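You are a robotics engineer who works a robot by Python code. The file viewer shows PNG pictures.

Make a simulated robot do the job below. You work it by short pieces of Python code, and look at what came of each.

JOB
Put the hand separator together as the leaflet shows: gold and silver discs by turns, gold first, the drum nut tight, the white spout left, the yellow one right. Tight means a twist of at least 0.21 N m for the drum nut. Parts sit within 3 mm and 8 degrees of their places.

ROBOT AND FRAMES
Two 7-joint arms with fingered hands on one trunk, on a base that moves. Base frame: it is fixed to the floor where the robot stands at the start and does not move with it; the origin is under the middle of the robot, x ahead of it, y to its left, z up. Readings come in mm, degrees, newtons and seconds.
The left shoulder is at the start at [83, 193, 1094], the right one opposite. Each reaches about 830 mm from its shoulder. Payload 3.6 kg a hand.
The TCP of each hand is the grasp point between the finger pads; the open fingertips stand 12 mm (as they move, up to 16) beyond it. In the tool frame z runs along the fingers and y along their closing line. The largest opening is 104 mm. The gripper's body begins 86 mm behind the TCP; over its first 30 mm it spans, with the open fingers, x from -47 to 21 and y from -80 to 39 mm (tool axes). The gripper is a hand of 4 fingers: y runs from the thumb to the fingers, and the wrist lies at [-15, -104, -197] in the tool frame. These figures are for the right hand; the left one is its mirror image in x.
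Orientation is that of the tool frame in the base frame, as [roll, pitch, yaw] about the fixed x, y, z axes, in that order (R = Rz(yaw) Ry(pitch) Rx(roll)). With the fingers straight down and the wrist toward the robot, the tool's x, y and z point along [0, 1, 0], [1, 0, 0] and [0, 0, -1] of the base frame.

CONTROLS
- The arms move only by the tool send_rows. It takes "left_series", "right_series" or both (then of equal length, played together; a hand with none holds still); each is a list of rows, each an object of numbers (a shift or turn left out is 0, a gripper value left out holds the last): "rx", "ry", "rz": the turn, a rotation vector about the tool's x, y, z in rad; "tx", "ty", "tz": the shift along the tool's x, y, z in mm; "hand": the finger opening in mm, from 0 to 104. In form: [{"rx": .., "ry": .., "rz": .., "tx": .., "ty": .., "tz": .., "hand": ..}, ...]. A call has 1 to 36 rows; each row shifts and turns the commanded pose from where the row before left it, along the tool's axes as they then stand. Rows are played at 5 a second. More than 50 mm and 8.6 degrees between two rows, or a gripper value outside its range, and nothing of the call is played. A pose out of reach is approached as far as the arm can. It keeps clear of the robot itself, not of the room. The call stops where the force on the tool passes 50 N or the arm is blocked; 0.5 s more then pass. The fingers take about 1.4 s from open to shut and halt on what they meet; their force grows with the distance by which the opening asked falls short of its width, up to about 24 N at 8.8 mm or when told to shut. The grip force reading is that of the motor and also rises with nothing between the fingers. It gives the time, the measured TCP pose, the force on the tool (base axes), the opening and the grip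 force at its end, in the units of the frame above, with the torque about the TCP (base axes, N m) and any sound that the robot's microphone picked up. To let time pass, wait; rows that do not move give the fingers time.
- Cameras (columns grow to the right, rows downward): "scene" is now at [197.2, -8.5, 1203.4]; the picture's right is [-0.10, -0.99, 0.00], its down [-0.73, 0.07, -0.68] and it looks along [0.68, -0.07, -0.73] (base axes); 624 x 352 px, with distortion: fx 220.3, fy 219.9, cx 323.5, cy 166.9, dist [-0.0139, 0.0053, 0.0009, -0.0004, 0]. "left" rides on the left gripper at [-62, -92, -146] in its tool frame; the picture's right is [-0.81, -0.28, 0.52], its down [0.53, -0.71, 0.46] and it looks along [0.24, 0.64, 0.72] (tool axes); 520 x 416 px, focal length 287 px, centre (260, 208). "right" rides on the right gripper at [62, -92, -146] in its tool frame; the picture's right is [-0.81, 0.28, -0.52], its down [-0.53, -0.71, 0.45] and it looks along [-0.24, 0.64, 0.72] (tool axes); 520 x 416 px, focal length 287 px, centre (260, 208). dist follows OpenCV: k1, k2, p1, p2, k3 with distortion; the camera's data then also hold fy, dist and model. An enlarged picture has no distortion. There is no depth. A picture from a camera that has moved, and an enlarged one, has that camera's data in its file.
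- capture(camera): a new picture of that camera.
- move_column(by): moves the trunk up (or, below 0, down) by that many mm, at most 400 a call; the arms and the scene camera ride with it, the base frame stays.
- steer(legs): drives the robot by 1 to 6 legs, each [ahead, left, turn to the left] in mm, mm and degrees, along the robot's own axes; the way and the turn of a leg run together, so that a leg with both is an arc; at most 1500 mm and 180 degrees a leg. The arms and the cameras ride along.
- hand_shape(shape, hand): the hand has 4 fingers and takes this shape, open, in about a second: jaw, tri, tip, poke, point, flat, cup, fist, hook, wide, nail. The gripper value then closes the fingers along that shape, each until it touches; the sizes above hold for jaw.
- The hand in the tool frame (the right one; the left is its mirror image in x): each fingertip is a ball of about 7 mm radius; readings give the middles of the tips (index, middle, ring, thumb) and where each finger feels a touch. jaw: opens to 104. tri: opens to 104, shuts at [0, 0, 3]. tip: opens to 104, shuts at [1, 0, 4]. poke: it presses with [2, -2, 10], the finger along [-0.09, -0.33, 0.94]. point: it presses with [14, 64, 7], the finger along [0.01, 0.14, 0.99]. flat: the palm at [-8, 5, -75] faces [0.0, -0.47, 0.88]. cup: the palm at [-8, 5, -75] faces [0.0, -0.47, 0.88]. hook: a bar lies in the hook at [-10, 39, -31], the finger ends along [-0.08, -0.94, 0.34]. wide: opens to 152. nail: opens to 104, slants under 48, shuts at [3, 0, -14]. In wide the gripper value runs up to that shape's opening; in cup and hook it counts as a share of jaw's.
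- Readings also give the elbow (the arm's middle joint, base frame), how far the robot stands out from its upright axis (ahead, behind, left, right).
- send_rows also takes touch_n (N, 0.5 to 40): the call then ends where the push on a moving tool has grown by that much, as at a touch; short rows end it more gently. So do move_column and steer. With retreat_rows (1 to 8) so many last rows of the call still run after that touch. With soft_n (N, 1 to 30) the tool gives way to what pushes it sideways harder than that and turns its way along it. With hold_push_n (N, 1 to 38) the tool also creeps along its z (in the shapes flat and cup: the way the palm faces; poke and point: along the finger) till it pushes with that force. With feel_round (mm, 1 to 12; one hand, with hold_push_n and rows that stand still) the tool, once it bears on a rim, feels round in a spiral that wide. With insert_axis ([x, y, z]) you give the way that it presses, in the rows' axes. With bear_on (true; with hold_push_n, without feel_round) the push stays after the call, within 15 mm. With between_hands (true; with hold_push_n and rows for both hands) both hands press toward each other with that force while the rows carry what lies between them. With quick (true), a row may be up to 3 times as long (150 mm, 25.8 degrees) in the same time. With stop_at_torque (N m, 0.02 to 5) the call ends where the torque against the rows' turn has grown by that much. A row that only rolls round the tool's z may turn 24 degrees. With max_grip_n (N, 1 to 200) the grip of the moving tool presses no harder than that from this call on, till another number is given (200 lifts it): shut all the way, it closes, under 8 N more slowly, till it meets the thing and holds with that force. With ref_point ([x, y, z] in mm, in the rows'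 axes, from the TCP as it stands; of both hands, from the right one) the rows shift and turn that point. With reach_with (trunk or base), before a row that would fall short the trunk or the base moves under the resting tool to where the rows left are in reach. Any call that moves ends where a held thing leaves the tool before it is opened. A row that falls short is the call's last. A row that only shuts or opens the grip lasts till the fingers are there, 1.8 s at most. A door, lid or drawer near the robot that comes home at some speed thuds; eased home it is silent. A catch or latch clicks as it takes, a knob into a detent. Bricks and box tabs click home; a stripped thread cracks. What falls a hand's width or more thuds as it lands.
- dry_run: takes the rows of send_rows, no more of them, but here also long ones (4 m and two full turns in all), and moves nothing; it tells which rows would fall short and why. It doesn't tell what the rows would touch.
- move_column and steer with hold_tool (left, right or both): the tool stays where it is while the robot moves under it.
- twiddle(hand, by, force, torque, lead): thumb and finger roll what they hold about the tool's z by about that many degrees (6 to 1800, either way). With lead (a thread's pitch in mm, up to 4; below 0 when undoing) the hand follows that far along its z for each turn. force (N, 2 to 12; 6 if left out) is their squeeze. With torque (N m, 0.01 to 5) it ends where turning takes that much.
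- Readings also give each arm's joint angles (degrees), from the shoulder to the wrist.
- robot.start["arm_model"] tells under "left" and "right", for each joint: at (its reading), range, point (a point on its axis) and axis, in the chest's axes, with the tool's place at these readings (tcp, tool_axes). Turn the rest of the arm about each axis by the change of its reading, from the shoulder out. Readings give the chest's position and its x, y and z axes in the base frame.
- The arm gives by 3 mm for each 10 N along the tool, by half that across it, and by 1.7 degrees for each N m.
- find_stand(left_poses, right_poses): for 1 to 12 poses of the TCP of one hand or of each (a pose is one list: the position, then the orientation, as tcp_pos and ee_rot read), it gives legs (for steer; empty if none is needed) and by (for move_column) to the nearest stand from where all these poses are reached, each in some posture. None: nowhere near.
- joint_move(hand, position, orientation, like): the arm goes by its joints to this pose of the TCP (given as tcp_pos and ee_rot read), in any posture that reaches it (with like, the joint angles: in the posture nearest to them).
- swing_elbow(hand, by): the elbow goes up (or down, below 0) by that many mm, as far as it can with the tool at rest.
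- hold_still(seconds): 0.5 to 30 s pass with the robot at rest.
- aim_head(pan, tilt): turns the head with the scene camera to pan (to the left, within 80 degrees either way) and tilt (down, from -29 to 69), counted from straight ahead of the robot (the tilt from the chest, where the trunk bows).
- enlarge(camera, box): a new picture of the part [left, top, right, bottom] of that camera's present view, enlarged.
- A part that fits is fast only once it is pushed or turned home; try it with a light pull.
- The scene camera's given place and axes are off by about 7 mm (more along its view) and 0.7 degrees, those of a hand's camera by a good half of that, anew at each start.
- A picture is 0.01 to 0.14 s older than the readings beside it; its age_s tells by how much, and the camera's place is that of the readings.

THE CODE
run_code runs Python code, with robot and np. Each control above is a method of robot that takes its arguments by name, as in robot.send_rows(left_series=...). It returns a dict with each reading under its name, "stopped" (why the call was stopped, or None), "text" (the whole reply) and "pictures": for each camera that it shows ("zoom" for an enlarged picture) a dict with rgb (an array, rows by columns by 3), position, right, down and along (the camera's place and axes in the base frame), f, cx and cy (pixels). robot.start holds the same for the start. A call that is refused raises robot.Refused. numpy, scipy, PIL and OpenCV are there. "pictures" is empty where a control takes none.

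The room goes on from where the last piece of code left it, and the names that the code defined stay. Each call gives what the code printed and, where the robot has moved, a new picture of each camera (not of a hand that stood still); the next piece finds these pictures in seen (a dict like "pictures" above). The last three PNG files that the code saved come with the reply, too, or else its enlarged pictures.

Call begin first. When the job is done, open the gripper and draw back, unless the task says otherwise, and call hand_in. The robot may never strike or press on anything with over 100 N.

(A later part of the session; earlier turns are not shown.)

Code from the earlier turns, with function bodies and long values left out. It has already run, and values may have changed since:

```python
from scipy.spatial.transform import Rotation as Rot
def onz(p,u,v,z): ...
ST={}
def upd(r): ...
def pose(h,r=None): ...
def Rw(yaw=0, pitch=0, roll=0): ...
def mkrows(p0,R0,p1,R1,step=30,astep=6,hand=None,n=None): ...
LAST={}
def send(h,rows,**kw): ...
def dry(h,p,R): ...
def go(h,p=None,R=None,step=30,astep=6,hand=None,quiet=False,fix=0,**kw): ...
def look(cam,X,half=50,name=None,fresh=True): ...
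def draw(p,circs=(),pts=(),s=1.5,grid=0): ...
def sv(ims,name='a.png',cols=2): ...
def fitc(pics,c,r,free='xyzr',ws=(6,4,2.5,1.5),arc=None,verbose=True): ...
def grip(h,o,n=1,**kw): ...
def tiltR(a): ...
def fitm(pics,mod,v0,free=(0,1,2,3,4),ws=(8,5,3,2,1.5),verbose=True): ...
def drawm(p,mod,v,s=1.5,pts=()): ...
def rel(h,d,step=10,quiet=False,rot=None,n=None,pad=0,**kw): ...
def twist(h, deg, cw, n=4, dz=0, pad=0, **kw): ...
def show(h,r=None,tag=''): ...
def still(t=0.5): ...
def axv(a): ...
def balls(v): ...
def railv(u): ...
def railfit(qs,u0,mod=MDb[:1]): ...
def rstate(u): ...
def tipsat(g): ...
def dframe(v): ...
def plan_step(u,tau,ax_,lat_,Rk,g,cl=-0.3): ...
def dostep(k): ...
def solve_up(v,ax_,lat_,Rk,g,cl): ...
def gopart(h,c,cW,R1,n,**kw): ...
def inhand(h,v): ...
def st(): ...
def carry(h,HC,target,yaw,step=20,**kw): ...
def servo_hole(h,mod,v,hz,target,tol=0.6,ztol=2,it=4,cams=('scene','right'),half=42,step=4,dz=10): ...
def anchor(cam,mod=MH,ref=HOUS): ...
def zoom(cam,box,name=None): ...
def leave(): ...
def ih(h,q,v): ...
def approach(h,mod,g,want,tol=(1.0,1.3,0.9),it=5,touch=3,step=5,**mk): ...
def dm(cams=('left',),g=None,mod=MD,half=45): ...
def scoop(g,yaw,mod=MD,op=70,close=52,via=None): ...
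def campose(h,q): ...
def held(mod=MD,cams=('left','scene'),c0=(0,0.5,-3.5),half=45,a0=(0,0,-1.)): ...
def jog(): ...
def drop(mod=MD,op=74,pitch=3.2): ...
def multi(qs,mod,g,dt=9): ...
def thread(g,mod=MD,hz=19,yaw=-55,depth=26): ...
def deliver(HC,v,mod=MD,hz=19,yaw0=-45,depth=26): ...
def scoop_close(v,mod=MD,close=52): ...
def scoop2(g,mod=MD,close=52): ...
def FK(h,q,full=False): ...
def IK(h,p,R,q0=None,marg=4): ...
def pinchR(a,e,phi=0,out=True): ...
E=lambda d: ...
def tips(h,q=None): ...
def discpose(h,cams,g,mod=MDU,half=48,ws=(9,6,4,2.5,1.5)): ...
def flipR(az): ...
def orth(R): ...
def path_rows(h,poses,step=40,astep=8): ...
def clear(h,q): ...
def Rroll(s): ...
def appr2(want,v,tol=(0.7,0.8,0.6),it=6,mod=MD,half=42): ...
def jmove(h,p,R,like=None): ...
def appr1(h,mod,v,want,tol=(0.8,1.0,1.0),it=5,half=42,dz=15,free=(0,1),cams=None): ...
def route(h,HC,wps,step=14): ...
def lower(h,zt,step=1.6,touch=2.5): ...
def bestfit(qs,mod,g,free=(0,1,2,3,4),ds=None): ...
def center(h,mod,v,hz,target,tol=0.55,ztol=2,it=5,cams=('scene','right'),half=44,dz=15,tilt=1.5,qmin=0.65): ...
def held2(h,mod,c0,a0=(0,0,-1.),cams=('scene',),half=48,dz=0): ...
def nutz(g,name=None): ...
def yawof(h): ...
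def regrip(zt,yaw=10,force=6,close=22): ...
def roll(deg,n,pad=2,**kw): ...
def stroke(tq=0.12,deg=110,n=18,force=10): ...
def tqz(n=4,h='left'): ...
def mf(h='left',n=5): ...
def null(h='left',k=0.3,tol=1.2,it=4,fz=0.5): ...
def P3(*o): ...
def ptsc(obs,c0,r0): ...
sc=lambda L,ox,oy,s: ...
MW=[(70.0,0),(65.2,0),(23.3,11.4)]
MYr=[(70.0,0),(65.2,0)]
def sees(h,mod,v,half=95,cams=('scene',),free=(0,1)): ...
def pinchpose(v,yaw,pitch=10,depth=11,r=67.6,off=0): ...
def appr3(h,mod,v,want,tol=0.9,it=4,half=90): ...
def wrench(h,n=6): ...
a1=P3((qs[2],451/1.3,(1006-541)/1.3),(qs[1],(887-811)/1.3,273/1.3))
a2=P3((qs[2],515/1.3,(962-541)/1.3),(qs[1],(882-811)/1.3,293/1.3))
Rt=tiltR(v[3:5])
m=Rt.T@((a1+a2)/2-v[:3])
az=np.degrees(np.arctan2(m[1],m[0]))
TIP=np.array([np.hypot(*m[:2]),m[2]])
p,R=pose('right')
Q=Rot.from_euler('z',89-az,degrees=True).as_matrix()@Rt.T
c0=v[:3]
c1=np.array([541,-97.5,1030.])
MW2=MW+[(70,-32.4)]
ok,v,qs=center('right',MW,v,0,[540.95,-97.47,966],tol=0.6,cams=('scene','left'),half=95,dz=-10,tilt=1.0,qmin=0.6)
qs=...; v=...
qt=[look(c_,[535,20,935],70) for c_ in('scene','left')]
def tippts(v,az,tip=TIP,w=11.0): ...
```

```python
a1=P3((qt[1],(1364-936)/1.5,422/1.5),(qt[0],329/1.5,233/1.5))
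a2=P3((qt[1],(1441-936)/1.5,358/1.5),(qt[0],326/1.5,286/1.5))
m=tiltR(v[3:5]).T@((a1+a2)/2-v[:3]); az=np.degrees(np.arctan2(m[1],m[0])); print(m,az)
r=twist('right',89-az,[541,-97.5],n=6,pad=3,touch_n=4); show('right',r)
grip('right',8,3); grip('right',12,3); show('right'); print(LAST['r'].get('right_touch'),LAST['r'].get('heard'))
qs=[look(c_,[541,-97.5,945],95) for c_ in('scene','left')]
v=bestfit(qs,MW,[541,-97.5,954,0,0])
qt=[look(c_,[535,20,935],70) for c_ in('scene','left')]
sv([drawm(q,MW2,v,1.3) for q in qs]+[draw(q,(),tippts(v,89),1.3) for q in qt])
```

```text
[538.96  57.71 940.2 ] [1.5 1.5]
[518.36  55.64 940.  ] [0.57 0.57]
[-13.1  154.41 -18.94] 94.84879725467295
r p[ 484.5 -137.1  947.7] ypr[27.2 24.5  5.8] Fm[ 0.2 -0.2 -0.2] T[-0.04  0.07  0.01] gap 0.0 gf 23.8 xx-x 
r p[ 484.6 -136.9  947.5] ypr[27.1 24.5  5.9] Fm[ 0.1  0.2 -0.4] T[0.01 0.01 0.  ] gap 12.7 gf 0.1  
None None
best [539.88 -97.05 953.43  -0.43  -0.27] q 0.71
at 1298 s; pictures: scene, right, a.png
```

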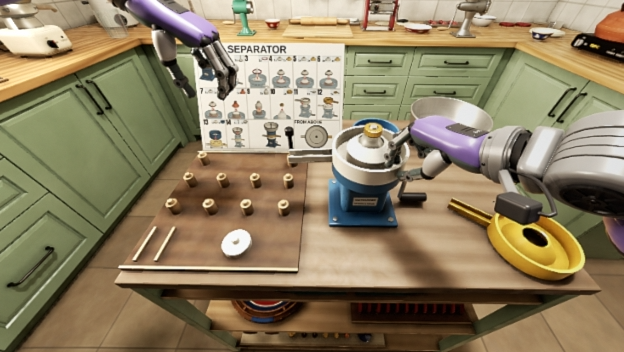

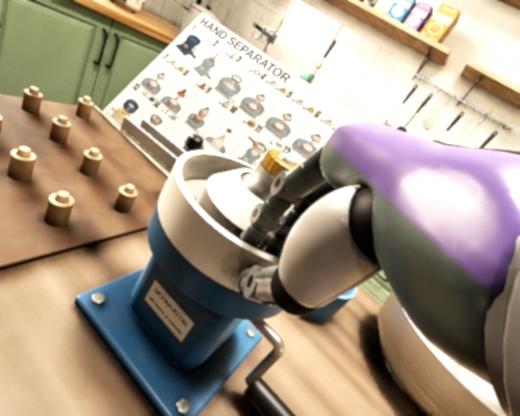

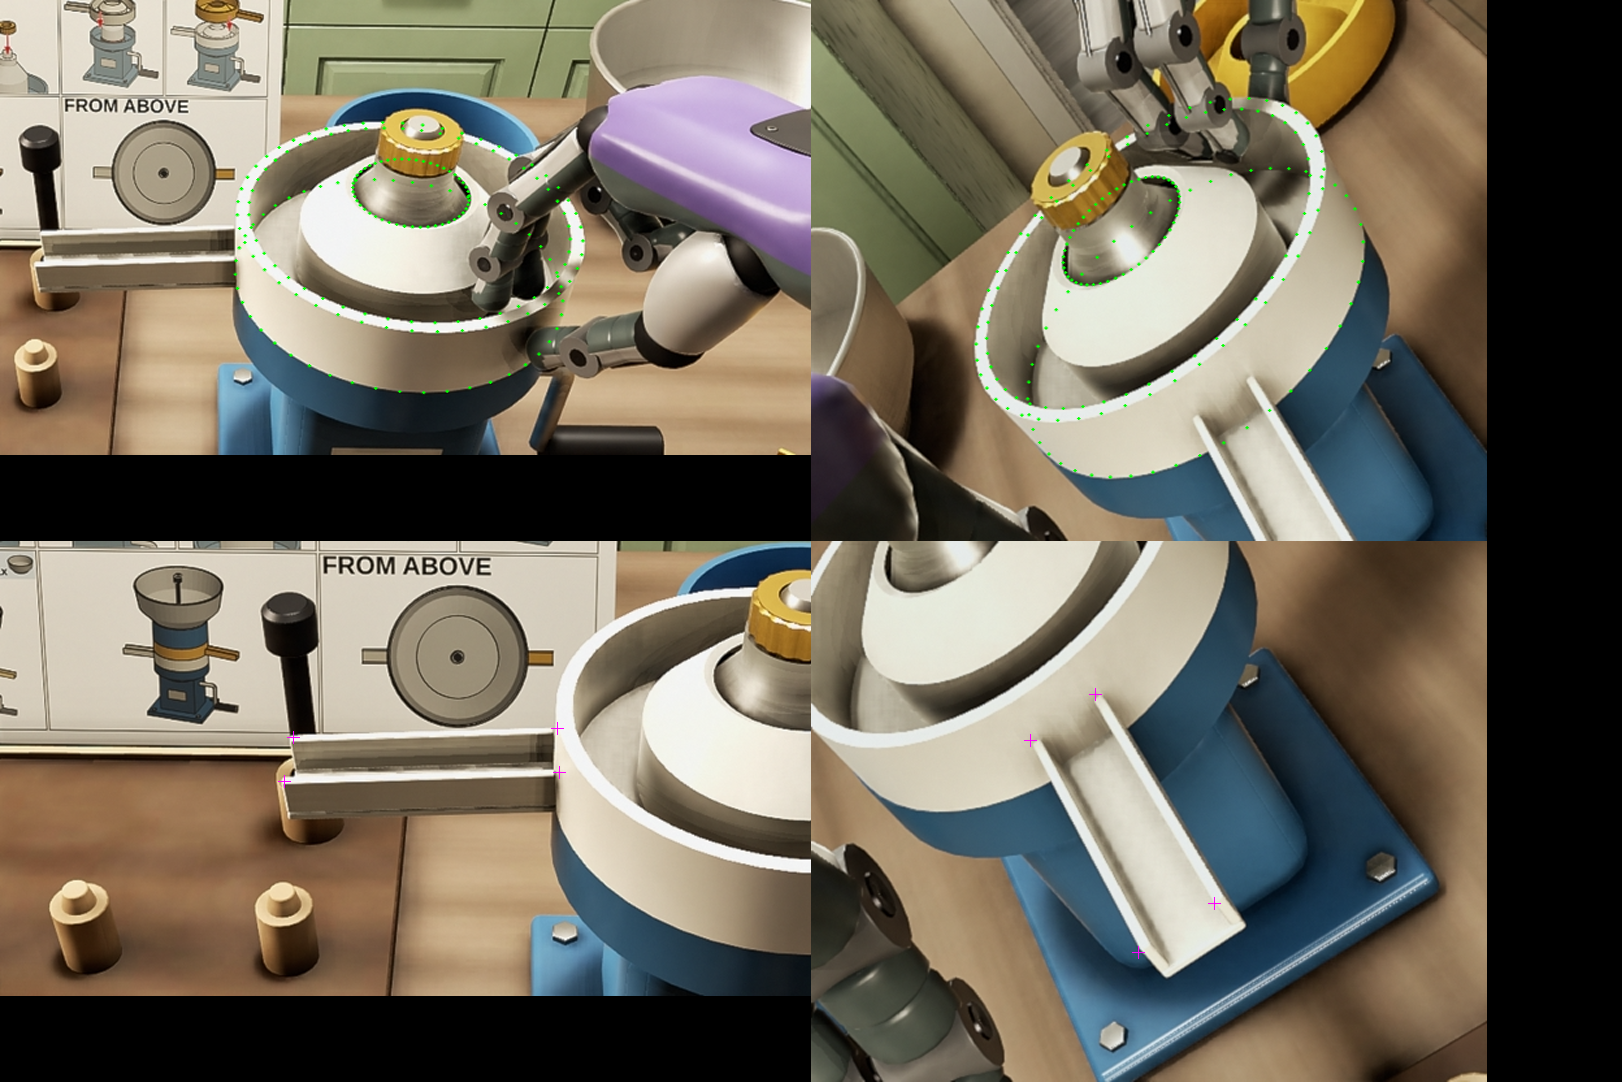

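```python
rel('right',[0,0,22],step=3,touch_n=2,quiet=True); rel('right',[-25,-15,50],step=10,quiet=True)
qs=[look(c_,[541,-97.5,945],95) for c_ in('scene','left')]
VWS=bestfit(qs,MW,[541,-97.5,953.6,0,0])
VY=np.array([430.4,-422.6,821,0,0])
P,R=pinchpose(VY,95,pitch=0)
print(dry('right',[450,-330,1020],Rw(50,5)))
go('right',[450,-330,1020],Rw(50,5),step=25); print(dry('right',P+[0,0,70],R))
go('right',P+[0,0,70],R,step=20); still()
qy=[look(c_,VY[:3]+[20,40,-10],115) for c_ in('right','scene')]
sv([drawm(q,MYr,VY,1.5) for q in qy]); print(ST['right_joint angles'])
```

```text
best [539.94 -97.14 953.35  -0.41  -0.26] q 0.72
every row is in reach
right fingertips at the last pose, as now bent (base frame): [[697.0, -399.0, 1016.0], [713.0, -406.0, 1016.0], [718.0, -435.0, 1073.0], [694.0, -427.0, 1015.0]]
r p[ 449.6 -328.8 1018.8] ypr[50.   5.4  0.4] F[ 0.4 -0.4 -0.1] T[ 0.03  0.01 -0.04] gap 12.8 gf 0.1  
every row is in reach
right fingertips at the last pose, as now bent (base frame): [[721.0, -564.0, 880.0], [738.0, -558.0, 880.0], [760.0, -570.0, 940.0], [739.0, -586.0, 882.0]]
r p[ 435.7 -492.1  882.8] ypr[95.2 -0.  -0.1] F[-0.5  0.7  0. ] T[-0.01  0.    0.01] gap 12.8 gf 0.1  
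[84.0, 69.4, -31.7, 60.8, 104.9, -112.6, -101.6]
at 1307 s; pictures: scene, right, a.png
```

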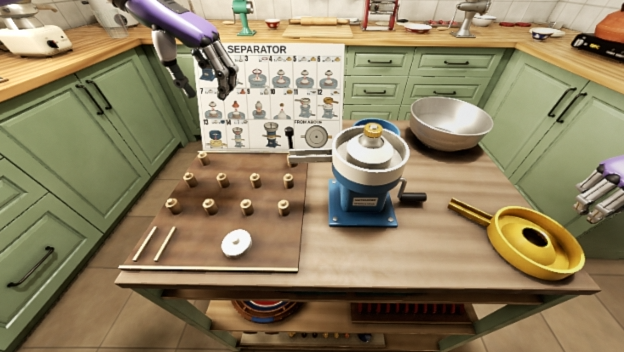

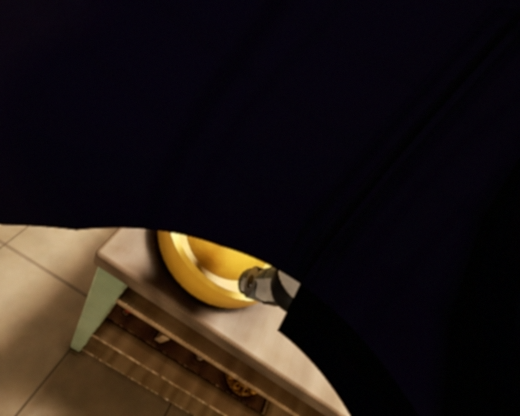

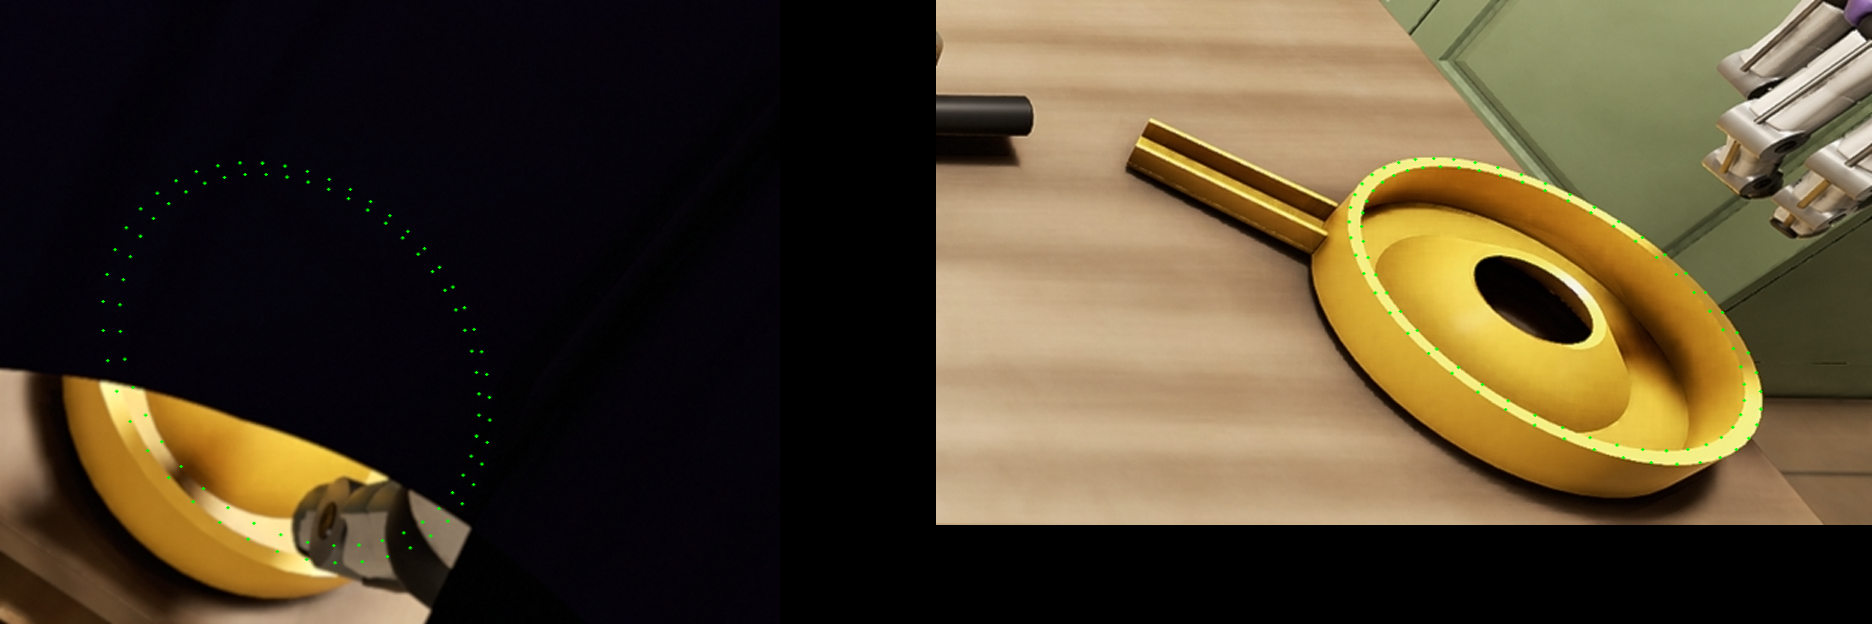

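```python
P,R=pinchpose(VY,80,pitch=5)
go('right',P+[0,0,60],R,step=20)
r=upd(robot.swing_elbow(hand='right',by=80)); print(ST['right_joint angles'],r['stopped']); still()
qy=[look(c_,VY[:3]+[20,40,-10],115) for c_ in('right','scene')]
vs=[fitm([q],MYr,VY,free=(0,1),ws=(12,8,5,3,2)) for q in qy]; v=fitm(qy,MYr,VY,free=(0,1,2),ws=(8,5,3,2))
X=onz(qy[1],(1533-936)/1.5,299/1.5,822); hy=fitc(qy,[v[0],v[1],v[2]],20,ws=(14,9,6,4,2.5))
sv([drawm(q,MYr+[(hy[1],hy[0][2]-v[2])],v,1.5) for q in qy])
```

```text
r p[ 419.3 -489.3  875. ] ypr[80.1  4.9 -0. ] F[0.4 0.2 1.2] T[ 0.01 -0.01 -0.02] gap 12.8 gf 0.1  
[155.5, 81.6, -137.0, 67.7, 141.6, -86.0, -102.9] None
fit [ 429.44 -425.01  821.      0.      0.  ] inl 0.86 104
fit [ 430.62 -422.57  821.      0.      0.  ] inl 0.79 143
fit [ 430.69 -423.9   819.95    0.      0.  ] inl 0.52 245
c [ 431.13 -423.58  814.9 ] r 20.72 med 0.33 138
at 1311 s; pictures: scene, right, a.png
```

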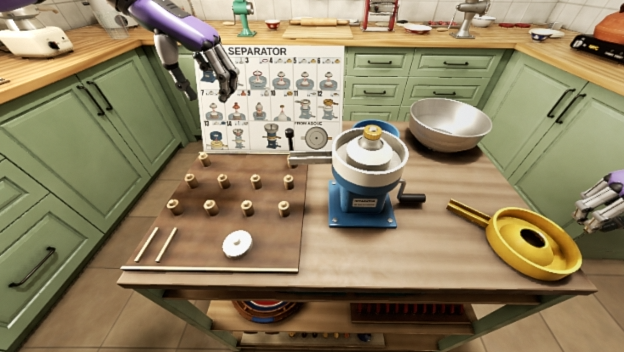

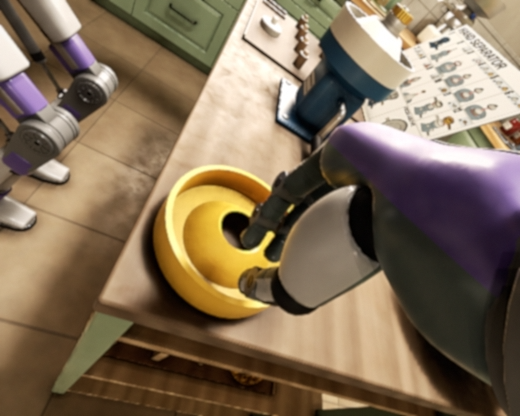

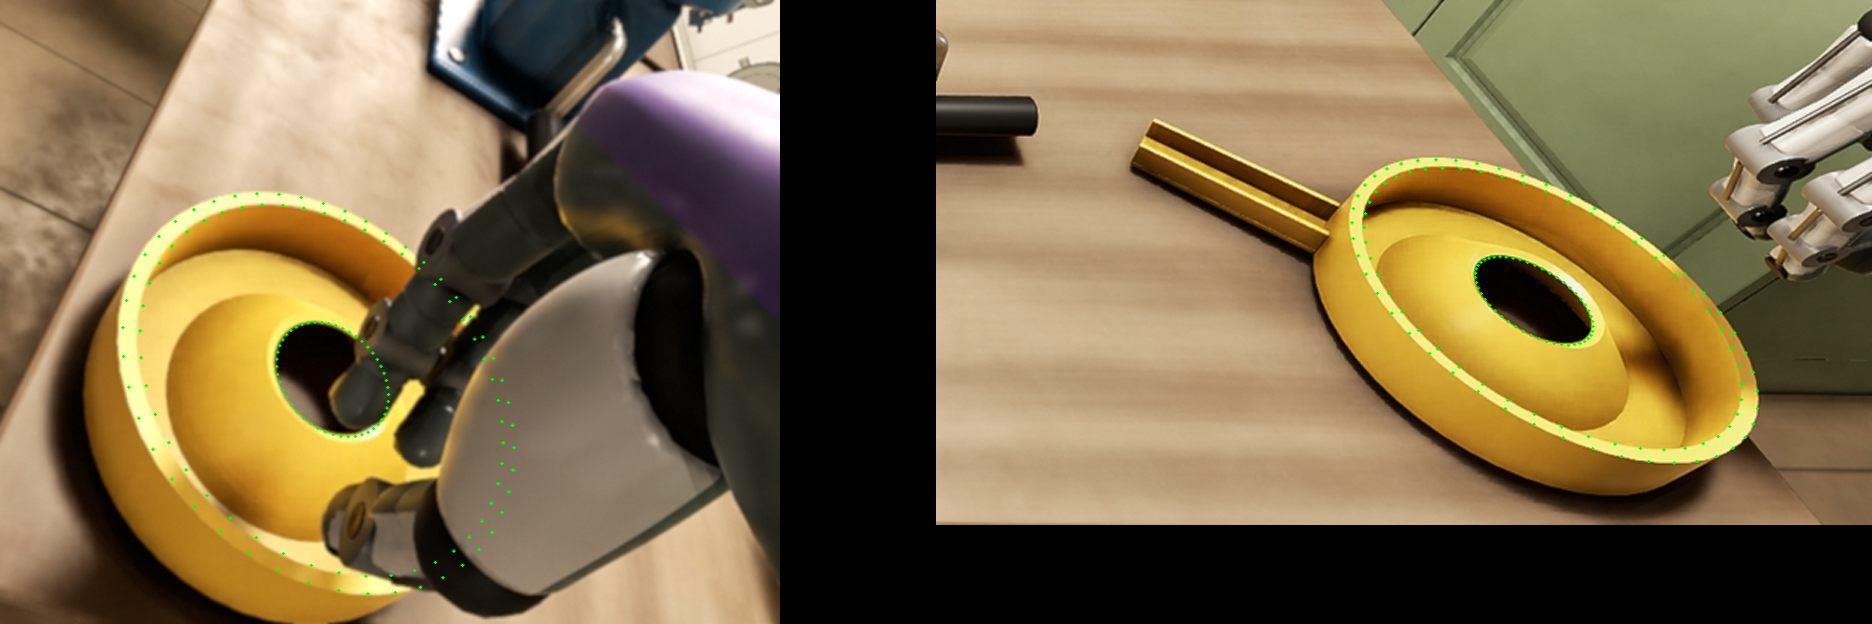

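```python
MY=[(70.0,0),(65.2,0),(20.7,-5.05)]
t1=onz(qy[1],(1155-936)/1.5,120/1.5,800.5); t2=onz(qy[1],(1144-936)/1.5,136/1.5,800.5); m=(t1+t2)/2-vs[1][:3]; AZY=np.degrees(np.arctan2(m[1],m[0])); print(m,np.hypot(*m[:2]),AZY)
v=np.array([430,-424.5,820.4,0,0])
def pinch_down(mod,v,yaw,pitch,depth=12,half=90,r=67.6):
    P,R=pinchpose(v,yaw,pitch=pitch,depth=depth,r=r); cP=R.T@(v[:3]-P); hov=depth+13
    v,q,d=appr3('right',mod,v,cP+R.T@np.array([0,0,-hov]),half=half)
    if np.hypot(*d[:2])>1.8 or fitm.q<0.5: print('NOT CENTRED'); return False,v,[q]
    rr=rel('right',[0,0,-hov+d[2]],step=2,touch_n=2,pad=3)
    v,c,qs=sees('right',mod,v,half=half); T=tips('right',qs[0]); print(np.hypot(*(T[:,:2]-v[:2]).T),T[:,2],LAST['r'].get('right_touch'))
    return not rr['stopped'],v,qs
ok,v,qs=pinch_down(MY,v,80,5)
def swing(h,deg,c0,c1,n,**kw):
    p,R=pose(h); c0=np.r_[c0[:2],0]; c1=np.r_[c1[:2],0]; rows=[]; pp,RR=p,R
    for i in range(1,n+1):
        Q=Rot.from_euler('z',deg*i/n,degrees=True).as_matrix(); pn=c0+(c1-c0)*i/n+Q@(p-c0); rows+=mkrows(pp,RR,pn,Q@R,n=1); pp,RR=pn,Q@R
    d=robot.dry_run(**{h+'_series':rows})['text']
    if not d.startswith('every'): print(d); return None
    r=send(h,rows+[dict(tx=0.0)]*2,**kw); show(h,r); return r
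if ok:
    grip('right',0,5,max_grip_n=10); rel('right',[0,0,1.0],step=1,quiet=True)
    r=swing('right',-76,v,np.array([480,-400.]),26,touch_n=6)
    qs=[look('scene',[500,-400,810],130)]
sv(qs)
```

```text
[104.49 113.13 -20.5 ] 154.001854802717 47.27232724223517
fit [ 429.71 -424.57  820.4     0.      0.  ] inl 0.80 163
  err [ -0.61  -4.18 -38.09]
fit [ 429.48 -425.07  820.4     0.      0.  ] inl 0.74 142
  err [-0.91 -0.04 -0.12]
fit [ 428.68 -427.26  820.4     0.      0.  ] inl 0.82 144
  err [-0.12 -2.07  1.76]
fit [ 429.97 -426.9   820.4     0.      0.  ] inl 0.65 148
  err [ 0.42  0.9  -1.29]
fit [ 428.92 -426.9   820.4     0.      0.  ] inl 0.78 142
  err [0.24 0.45 0.19]
r p[ 418.4 -495.3  810.9] ypr[80.1  4.9  0.1] Fm[ 0.1 -0.3  0. ] T[0.   0.01 0.02] gap 12.8 gf 0.1  
fit [ 429.38 -426.78  820.4     0.      0.  ] inl 0.70 145
fit [ 430.8  -423.03  820.4     0.      0.  ] inl 0.74 212
  in hand [ 0.21 68.41 -2.68]
[55.31 55.09 83.62 81.53] [809.1  809.33 866.17 807.69] None
r p[ 409.2 -406.2  813.5] ypr[4.  5.  0.2] Fm[-0.   0.2 -0.2] T[-0.01  0.01  0.03] gap 1.2 gf 10.2 xx-x
at 1329 s; pictures: scene, right, a.png
```

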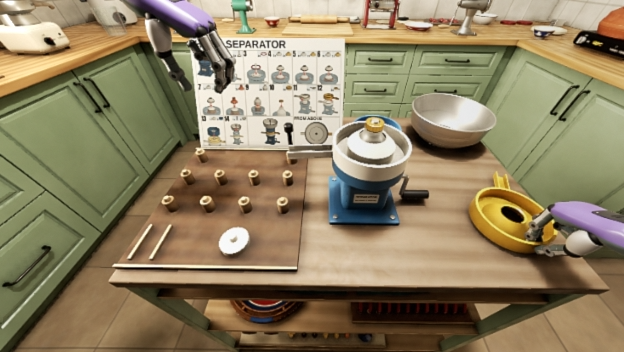

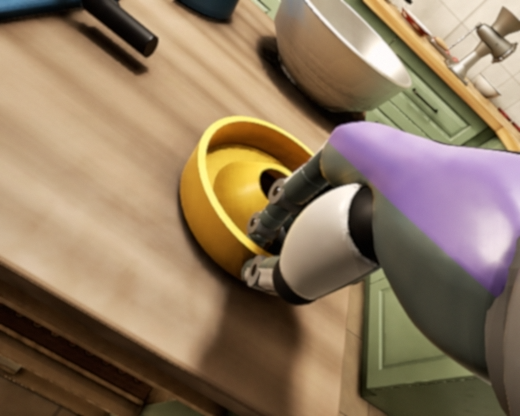

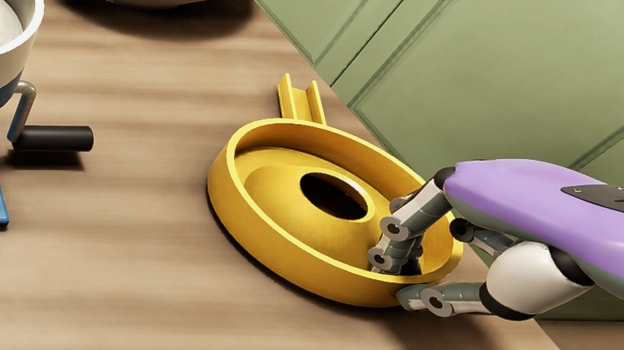

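```python
grip('right',13,5); rel('right',[0,0,45],step=5,touch_n=3,quiet=True)
v,c,qs=sees('right',MY,np.array([478,-401,820.4,0,0]))
P,R=pinchpose(v,45,pitch=10); go('right',P+[0,0,55],R,step=15,quiet=True)
P,R=pinchpose(v,88,pitch=17); print(dry('right',P,R)); go('right',P+[0,0,50],R,step=15); still(); print(ST['right_joint angles'])
ok,v,qs=pinch_down(MY,v,88,17,depth=13)
sv([drawm(q,MY,v,1.3,tips('right',qs[0])) for q in qs])
```

```text
fit [ 475.27 -402.36  820.4     0.      0.  ] inl 0.63 150
fit [ 477.08 -399.2   820.4     0.      0.  ] inl 0.78 207
  in hand [-0.4  62.79 43.23]
every row is in reach
right fingertips at the last pose, as now bent (base frame): [[750.0, -531.0, 812.0], [768.0, -527.0, 812.0], [793.0, -558.0, 863.0], [766.0, -554.0, 805.0]]
r p[ 473.1 -471.3  862.2] ypr[88.2 16.8 -0.1] F[-1.5  0.1 -0.3] T[-0.    0.02  0.  ] gap 13.6 gf 0.0  
[117.9, 63.0, -102.4, 34.3, 150.4, -104.6, -116.4]
fit [ 476.71 -403.78  820.4     0.      0.  ] inl 0.79 160
  err [  1.29  -1.93 -25.01]
fit [ 476.47 -403.75  820.4     0.      0.  ] inl 0.80 139
  err [ 0.59 -0.3  -0.73]
r p[ 473.6 -473.   810.4] ypr[87.9 16.9 -0.1] Fm[-0.2 -0.2  0.2] T[0.01 0.03 0.02] gap 13.7 gf 0.0  
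fit [ 475.37 -403.01  820.4     0.      0.  ] inl 0.73 129
fit [ 477.14 -399.42  820.4     0.      0.  ] inl 0.78 209
  in hand [-0.98 68.95 11.41]
[56.51 56.15 95.11 81.71] [810.55 811.36 863.11 804.43] None
at 1344 s; pictures: scene, right, a.png
```

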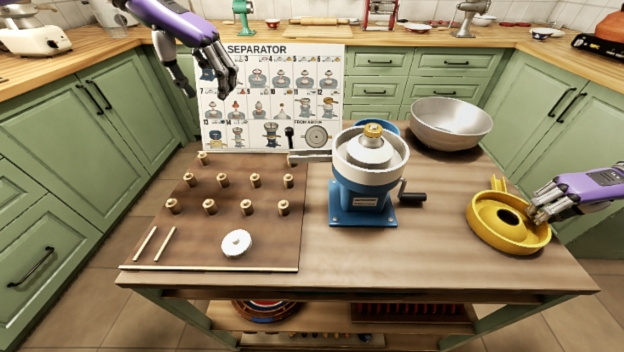

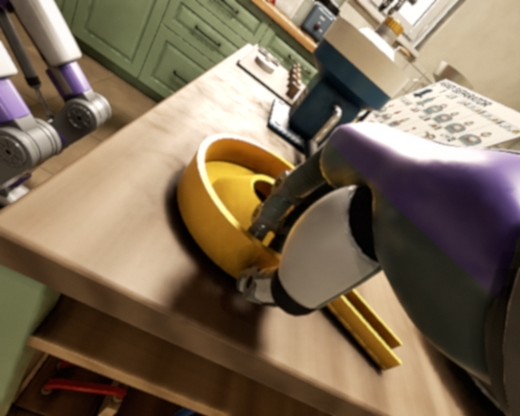

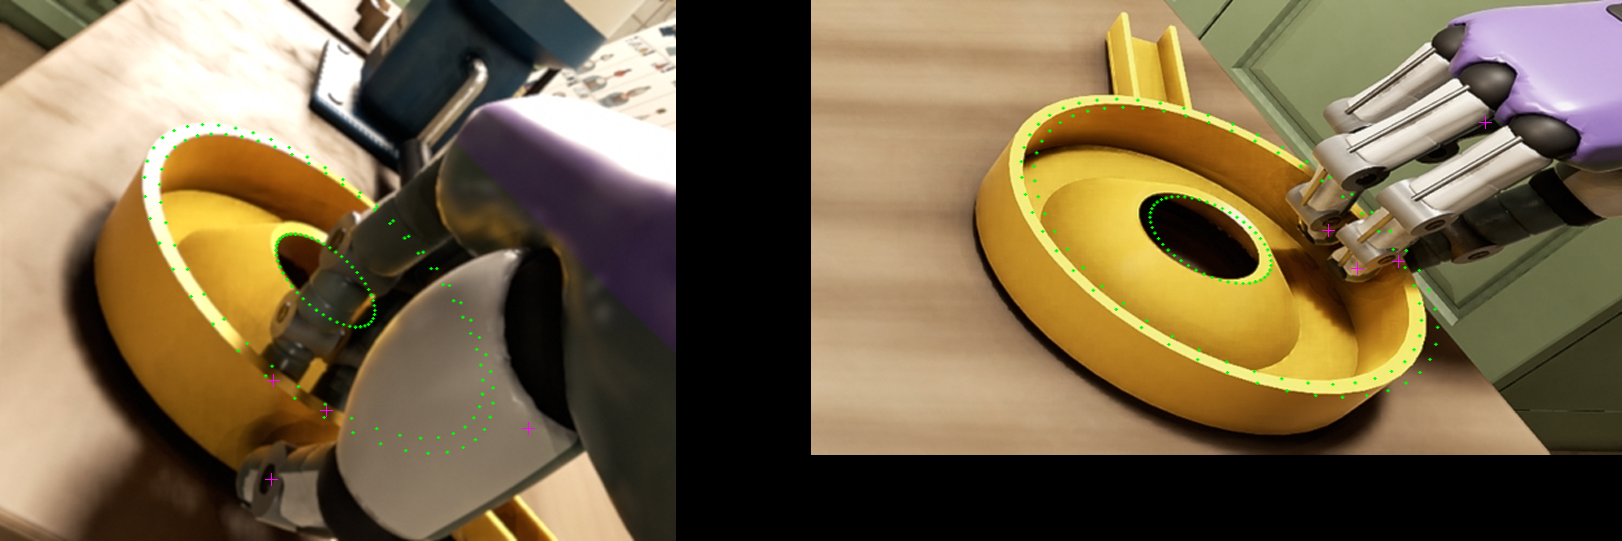

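```python
rel('right',[0,0,-2],step=1,touch_n=2,pad=2,quiet=True)
grip('right',0,6,max_grip_n=24); show('right'); print(LAST['r'].get('right_touch'))
r=swing('right',-62,v,np.array([480,-385.]),24,touch_n=6)
rel('right',[0,0,24],step=2,pad=4); R=pose('right')[1]
HR,v,qs=held2('right',MY,(0,68,11),a0=R.T@np.array([0,0,1.]),half=95); print(wrench('right',4))
HR,v,qs=held2('right',MY,HR[0],HR[1],half=105); print(LAST['r'].get('right_touch'))
sv([drawm(q,MY,v,1.3) for q in qs])
```

```text
r p[ 473.  -473.5  808.4] ypr[87.9 16.9 -0.1] Fm[0.1 0.  0.4] T[-0.01 -0.04 -0.01] gap 2.4 gf 16.9 xx-x 
[[9.8, 2.2, 2.0], [-10.6, 2.4, 1.7], None, [0.5, -2.1, 3.5]]
r p[ 416.5 -417.1  809.4] ypr[26.4 16.7 -0.2] Fm[ 0.   0.2 -0.2] T[-0.    0.03  0.03] gap 1.6 gf 16.1 xx-x 
r p[ 417.4 -418.1  832.9] ypr[26.4 16.7 -0.2] Fm[ 0.1  0.2 -0.5] T[-0.02  0.04  0.  ] gap 1.4 gf 23.5 xx-x 
best [ 479.8  -389.33  844.9     1.8    -1.16] q 0.69
   held [-3.98 68.02  6.67] [-0.02  0.26 -0.97]
(array([-0.25, -0.24, -1.  ]), array([-0.01,  0.04, -0.03]))
best [ 481.92 -395.38  846.5     3.52   -1.64] q 0.75
   held [-10.33  67.62   4.89] [-0.04  0.23 -0.97]
[[9.6, 3.4, 2.9], [-6.8, 0.5, 2.0], None, [2.5, -3.3, 3.2]]
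at 1358 s; pictures: scene, right, a.png
```

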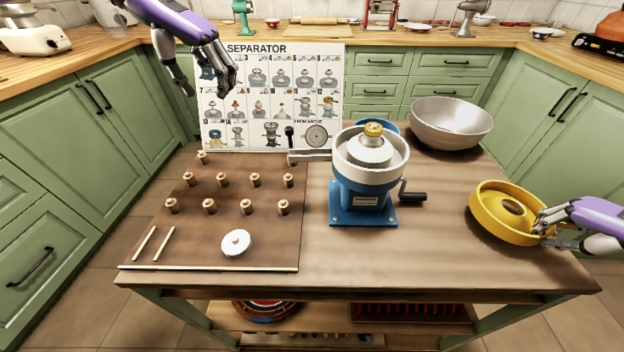

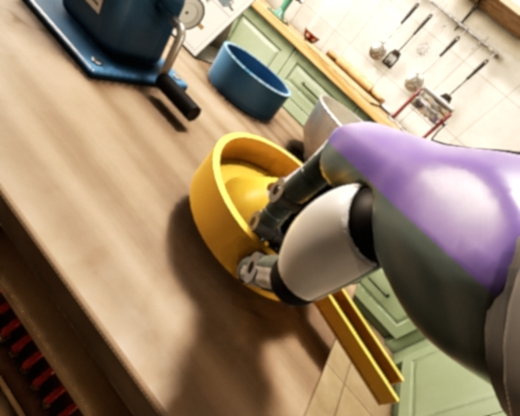

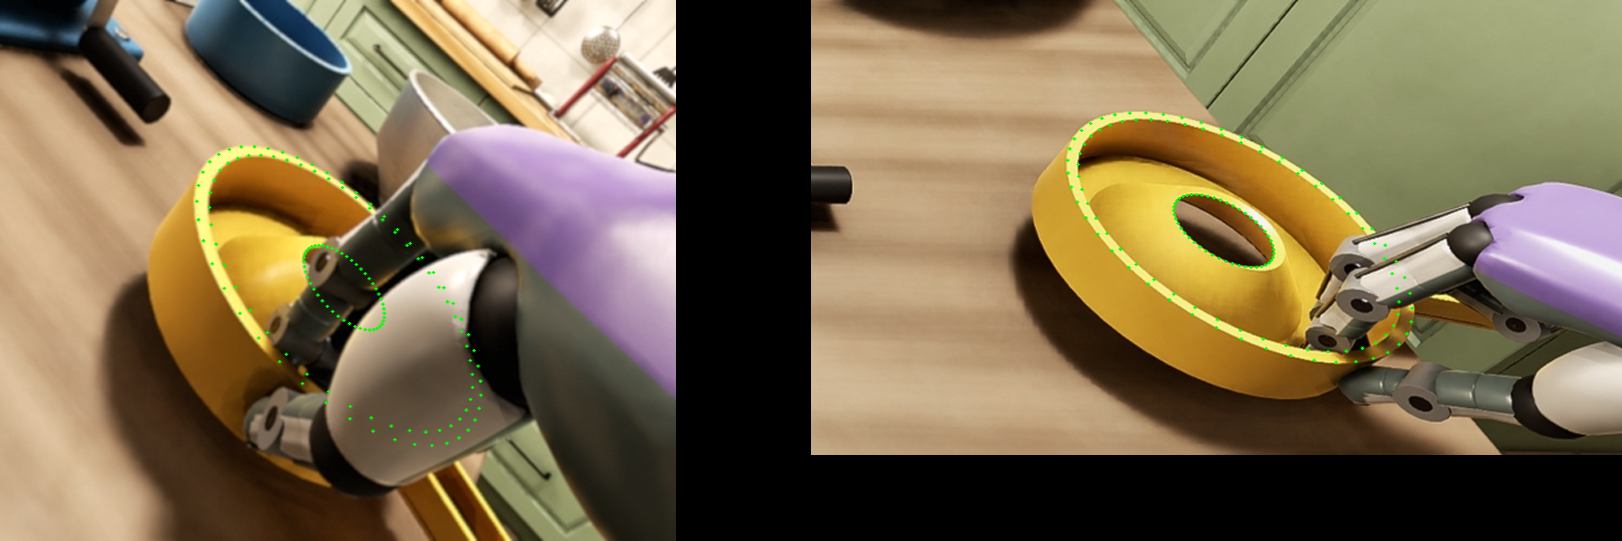

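```python
for k in range(4):
    r=upd(robot.hold_still(seconds=1.5)); print(ST['right_finger_gap'],ST['right_gripper_force'],r.get('right_touch'),ST['right_fingertips'])
    HR,v,qs=held2('right',MY,HR[0],HR[1],half=105)
sv([drawm(q,MY,v,1.3) for q in qs])
```

```text
1.2 23.8 [[9.7, 2.8, 2.4], [-8.3, 1.0, 2.5], None, [1.9, -2.5, 3.0]] [[8.4, 6.1, 3.6], [-7.1, 4.6, 2.8], [-24.8, -4.2, -66.3], [0.8, -7.4, 2.6]]
best [ 480.79 -390.99  846.59    2.97   -1.71] q 0.72
   held [-5.87 68.56  5.07] [-0.03  0.24 -0.97]
1.2 23.5 [[10.3, 3.0, 1.6], [-7.7, 0.8, 1.9], None, [1.6, -2.6, 3.1]] [[8.4, 6.1, 3.6], [-7.1, 4.6, 2.8], [-24.8, -4.2, -66.3], [0.8, -7.4, 2.6]]
best [ 480.83 -391.03  846.52    3.01   -1.8 ] q 0.71
   held [-5.92 68.54  5.15] [-0.03  0.24 -0.97]
1.1 24.3 [[9.9, 3.6, 1.1], [-8.6, 1.2, 1.7], None, [0.5, -4.1, 4.0]] [[8.4, 6.1, 3.6], [-9.1, 5.0, 2.6], [-24.8, -4.2, -66.3], [0.8, -7.4, 2.6]]
best [ 480.7  -391.11  846.67    3.15   -1.94] q 0.72
   held [-5.93 68.45  4.96] [-0.04  0.23 -0.97]
1.9 24.3 [[8.5, 3.2, 1.9], [-10.8, 0.1, 1.6], None, [0.4, -2.2, 3.8]] [[8.1, 6.6, 3.6], [-9.8, 4.7, 3.4], [-24.8, -4.2, -66.3], [0.5, -8.6, 2.0]]
best [ 481.34 -392.47  846.8     3.16   -1.86] q 0.73
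   held [-7.45 68.45  4.83] [-0.04  0.23 -0.97]
at 1364 s; pictures: scene, a.png
```

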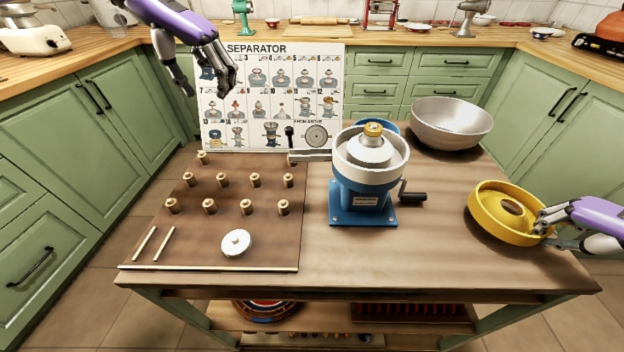

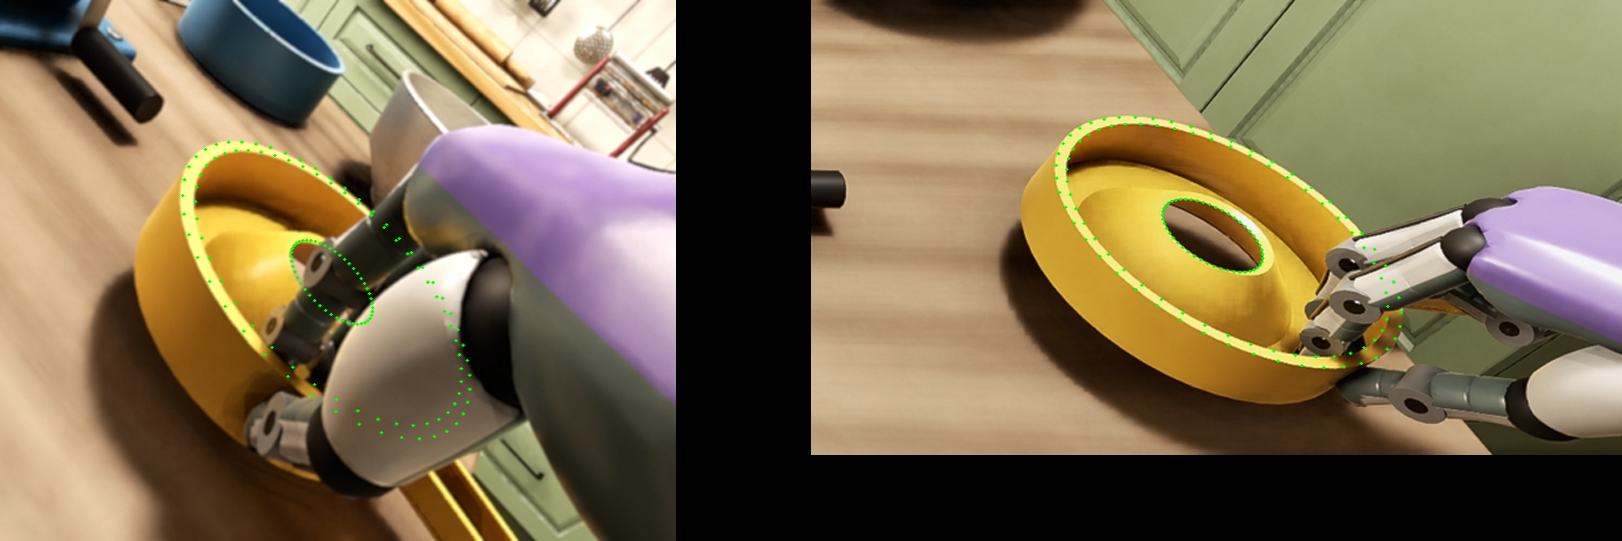

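```python
R=pose('right')[1]
r=rel('right',[0,20,60],step=6,quiet=True)
if not r['stopped']: r=rel('right',[10,40,150],step=9,quiet=True)
tgt=np.array([541,-97.5,1055]); print(dry('right',tgt-R@HR[0],R))
if not r['stopped']: r=go('right',tgt-R@HR[0],R,step=9); still()
HR,v,qs=held2('right',MY,HR[0],HR[1],half=100,cams=('scene','left'))
qt=[look(c_,v[:3]+[0,-120,-20],70) for c_ in('scene','right')]
sv([drawm(q,MY,v,1.3) for q in qs[1:]]+[draw(q,(),tippts(v,-91),1.3) for q in qt])
```

```text
every row is in reach
right fingertips at the last pose, as now bent (base frame): [[667.0, -193.0, 1039.0], [677.0, -206.0, 1040.0], [667.0, -238.0, 1103.0], [662.0, -209.0, 1037.0]]
r p[ 478.9 -120.5 1040.8] ypr[26.1 17.   0.2] F[-0.2 -0.  -0.3] T[ 0.02  0.02 -0.01] gap 0.5 gf 23.8 xx-x 
best [ 541.72  -94.63 1055.61    3.93   -1.94] q 0.72
   held [-5.36 67.87  5.72] [-0.04  0.23 -0.97]
at 1378 s; pictures: scene, right, a.png
```

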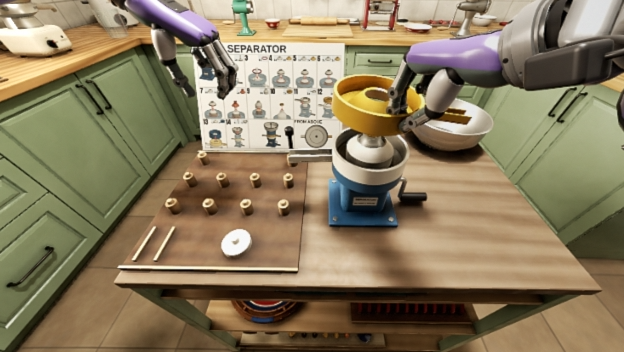

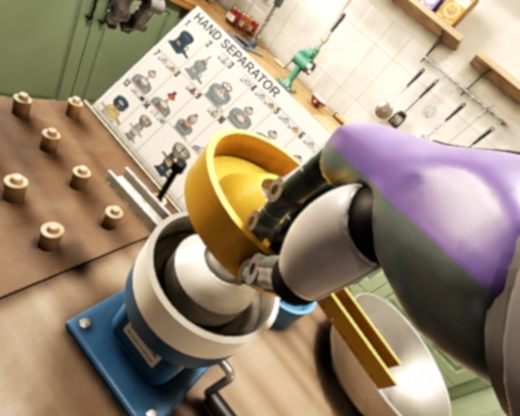

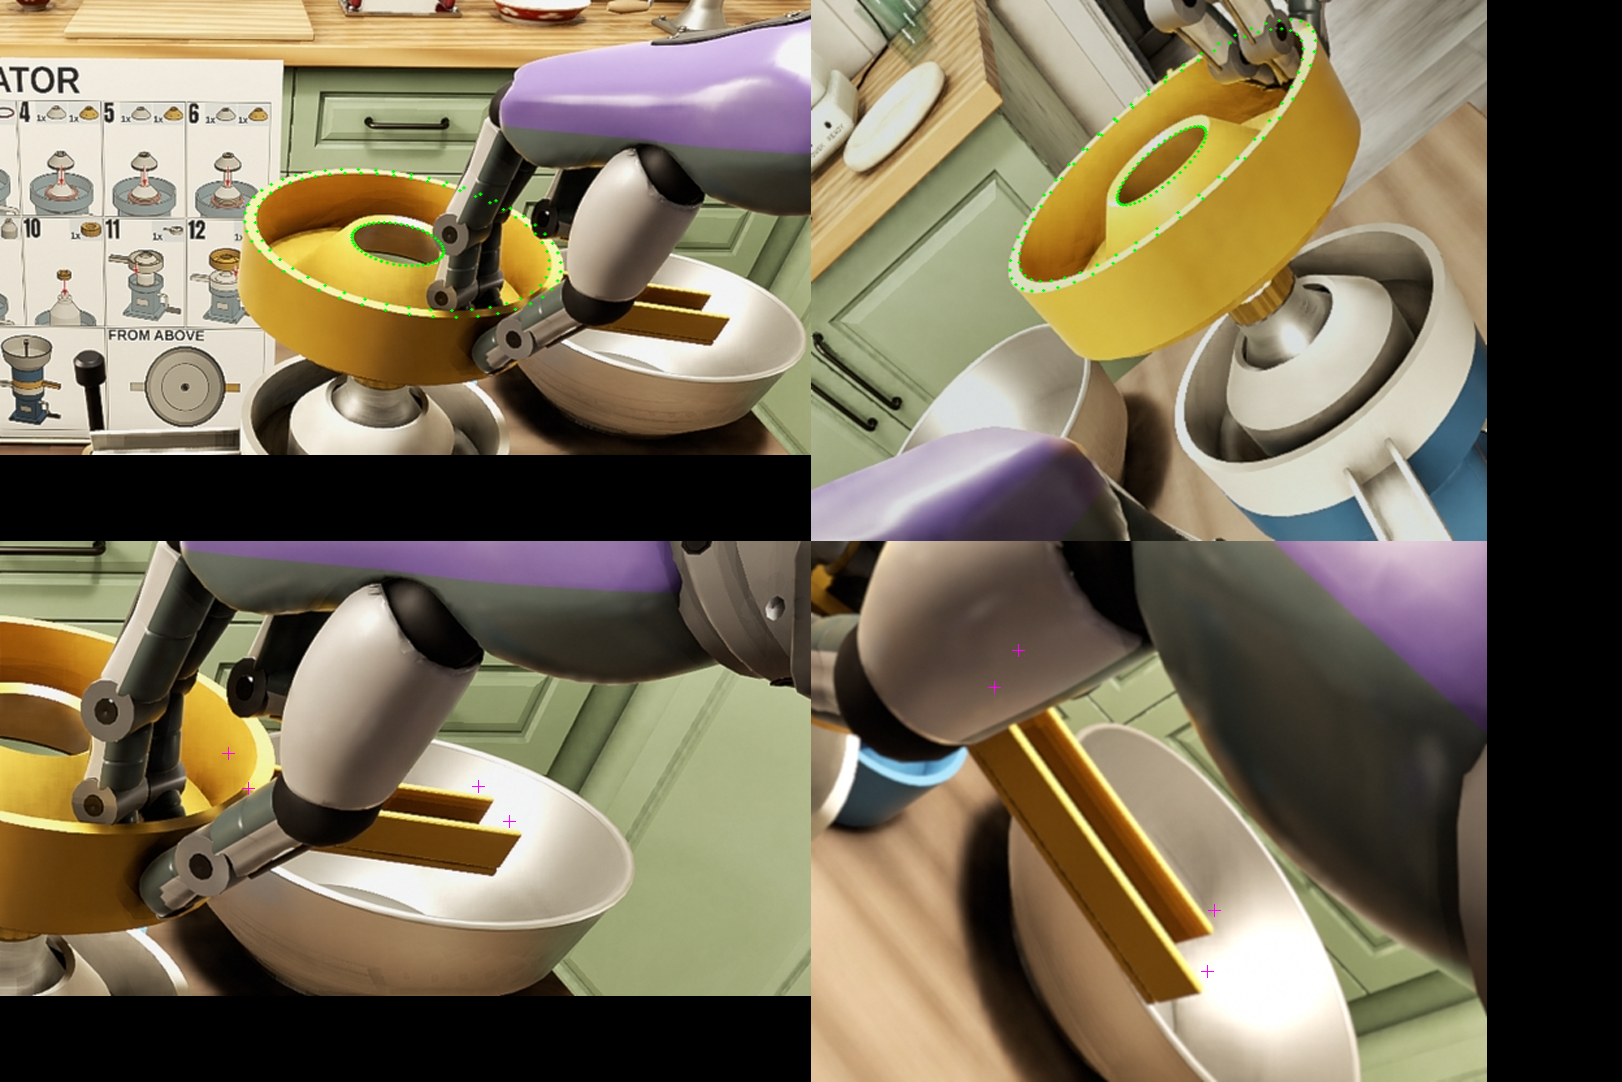

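```python
def center(h,mod,v,hz,target,tol=0.55,ztol=2,it=5,cams=('scene','right'),half=44,dz=15,tilt=1.5,qmin=0.65,step=2):
    for i in range(it+1):
        qs=[look(c_,v[:3]+[0,0,dz],half) for c_ in cams]
        v=bestfit(qs,mod,v); a=tiltR(v[3:5])[:,2]; c=v[:3]+a*hz; d=np.array(target)-c; tl=np.hypot(*v[3:5]); print('   off',-d,'tilt %.1f'%tl)
        if fitm.q<qmin: return False,v,qs
        if np.hypot(*d[:2])<tol and abs(d[2])<ztol and tl<tilt: return True,v,qs
        if i==it: return np.hypot(*d[:2])<1.0 and tl<tilt*1.5,v,qs
        if abs(d[2])<ztol: d[2]=0
        k=1 if np.linalg.norm(d)>2.5 else 0.7
        p,R=pose(h); Q=tiltR(-v[3:5]) if tl>=tilt else np.eye(3)
        p1=c+d*k+Q@(p-c)
        r=send(h,mkrows(p,R,p1,Q@R,step,0.8)[:33]+[dict(tx=0.0)]*3,touch_n=3)
        v=np.r_[c+d*k-Q@a*hz,axv(Q@a)]
        if r['stopped']: show(h,r); return False,v,qs
twist('right',2.5,v[:2],n=3,pad=2)
AXW=np.array([540.3,-97.2])
ok,v,qs=center('right',MY,v,0,np.r_[AXW,1035],tol=1.5,cams=('scene','left'),half=95,dz=-10,tilt=1.3,qmin=0.6)
if ok: ok,v,qs=center('right',MY,v,0,np.r_[AXW,998],tol=0.7,cams=('scene','left'),half=95,dz=-10,tilt=1.0,qmin=0.6)
if ok:
    z0=pose('right')[0][2]; r=lower('right',z0-(v[2]-985.9)-1.5,step=1.0,touch=2.5); show('right')
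    qs=[look(c_,[541,-97.5,975],95) for c_ in('scene','left')]
    v=bestfit(qs,MY,[540.5,-97.3,v[2]-(z0-pose('right')[0][2]),0,0])
qt=[look(c_,v[:3]+[0,-120,-20],70) for c_ in('scene','right')]
sv([drawm(q,MY+[(70,-32.4)],v,1.3) for q in qs]+[draw(q,(),tippts(v,-91),1.3) for q in qt])
```

```text
best [ 543.29  -95.68 1055.17    3.96   -1.71] q 0.78
   off [ 2.99  1.52 20.17] tilt 4.3
best [ 540.24  -96.17 1034.12   -0.13    0.06] q 0.79
   off [-0.06  1.03 -0.88] tilt 0.1
best [ 540.21  -96.18 1034.09   -0.14    0.07] q 0.78
   off [-0.09  1.02 36.09] tilt 0.2
best [ 541.44 -102.56  999.46   -0.29   -0.38] q 0.82
   off [ 1.14 -5.36  1.46] tilt 0.5
best [539.62 -95.21 999.54   0.48  -0.31] q 0.81
   off [-0.68  1.99  1.54] tilt 0.6
best [541.01 -99.18 998.89  -0.3   -0.35] q 0.81
   off [ 0.71 -1.98  0.89] tilt 0.5
best [ 539.24  -97.08 1001.22    0.05   -1.66] q 0.81
   off [-1.06  0.12  3.22] tilt 1.7
best [539.16 -92.05 995.02  -0.64   2.08] q 0.77
   off [-1.14  5.15 -2.98] tilt 2.2
at 1391 s; pictures: scene, right, a.png
```

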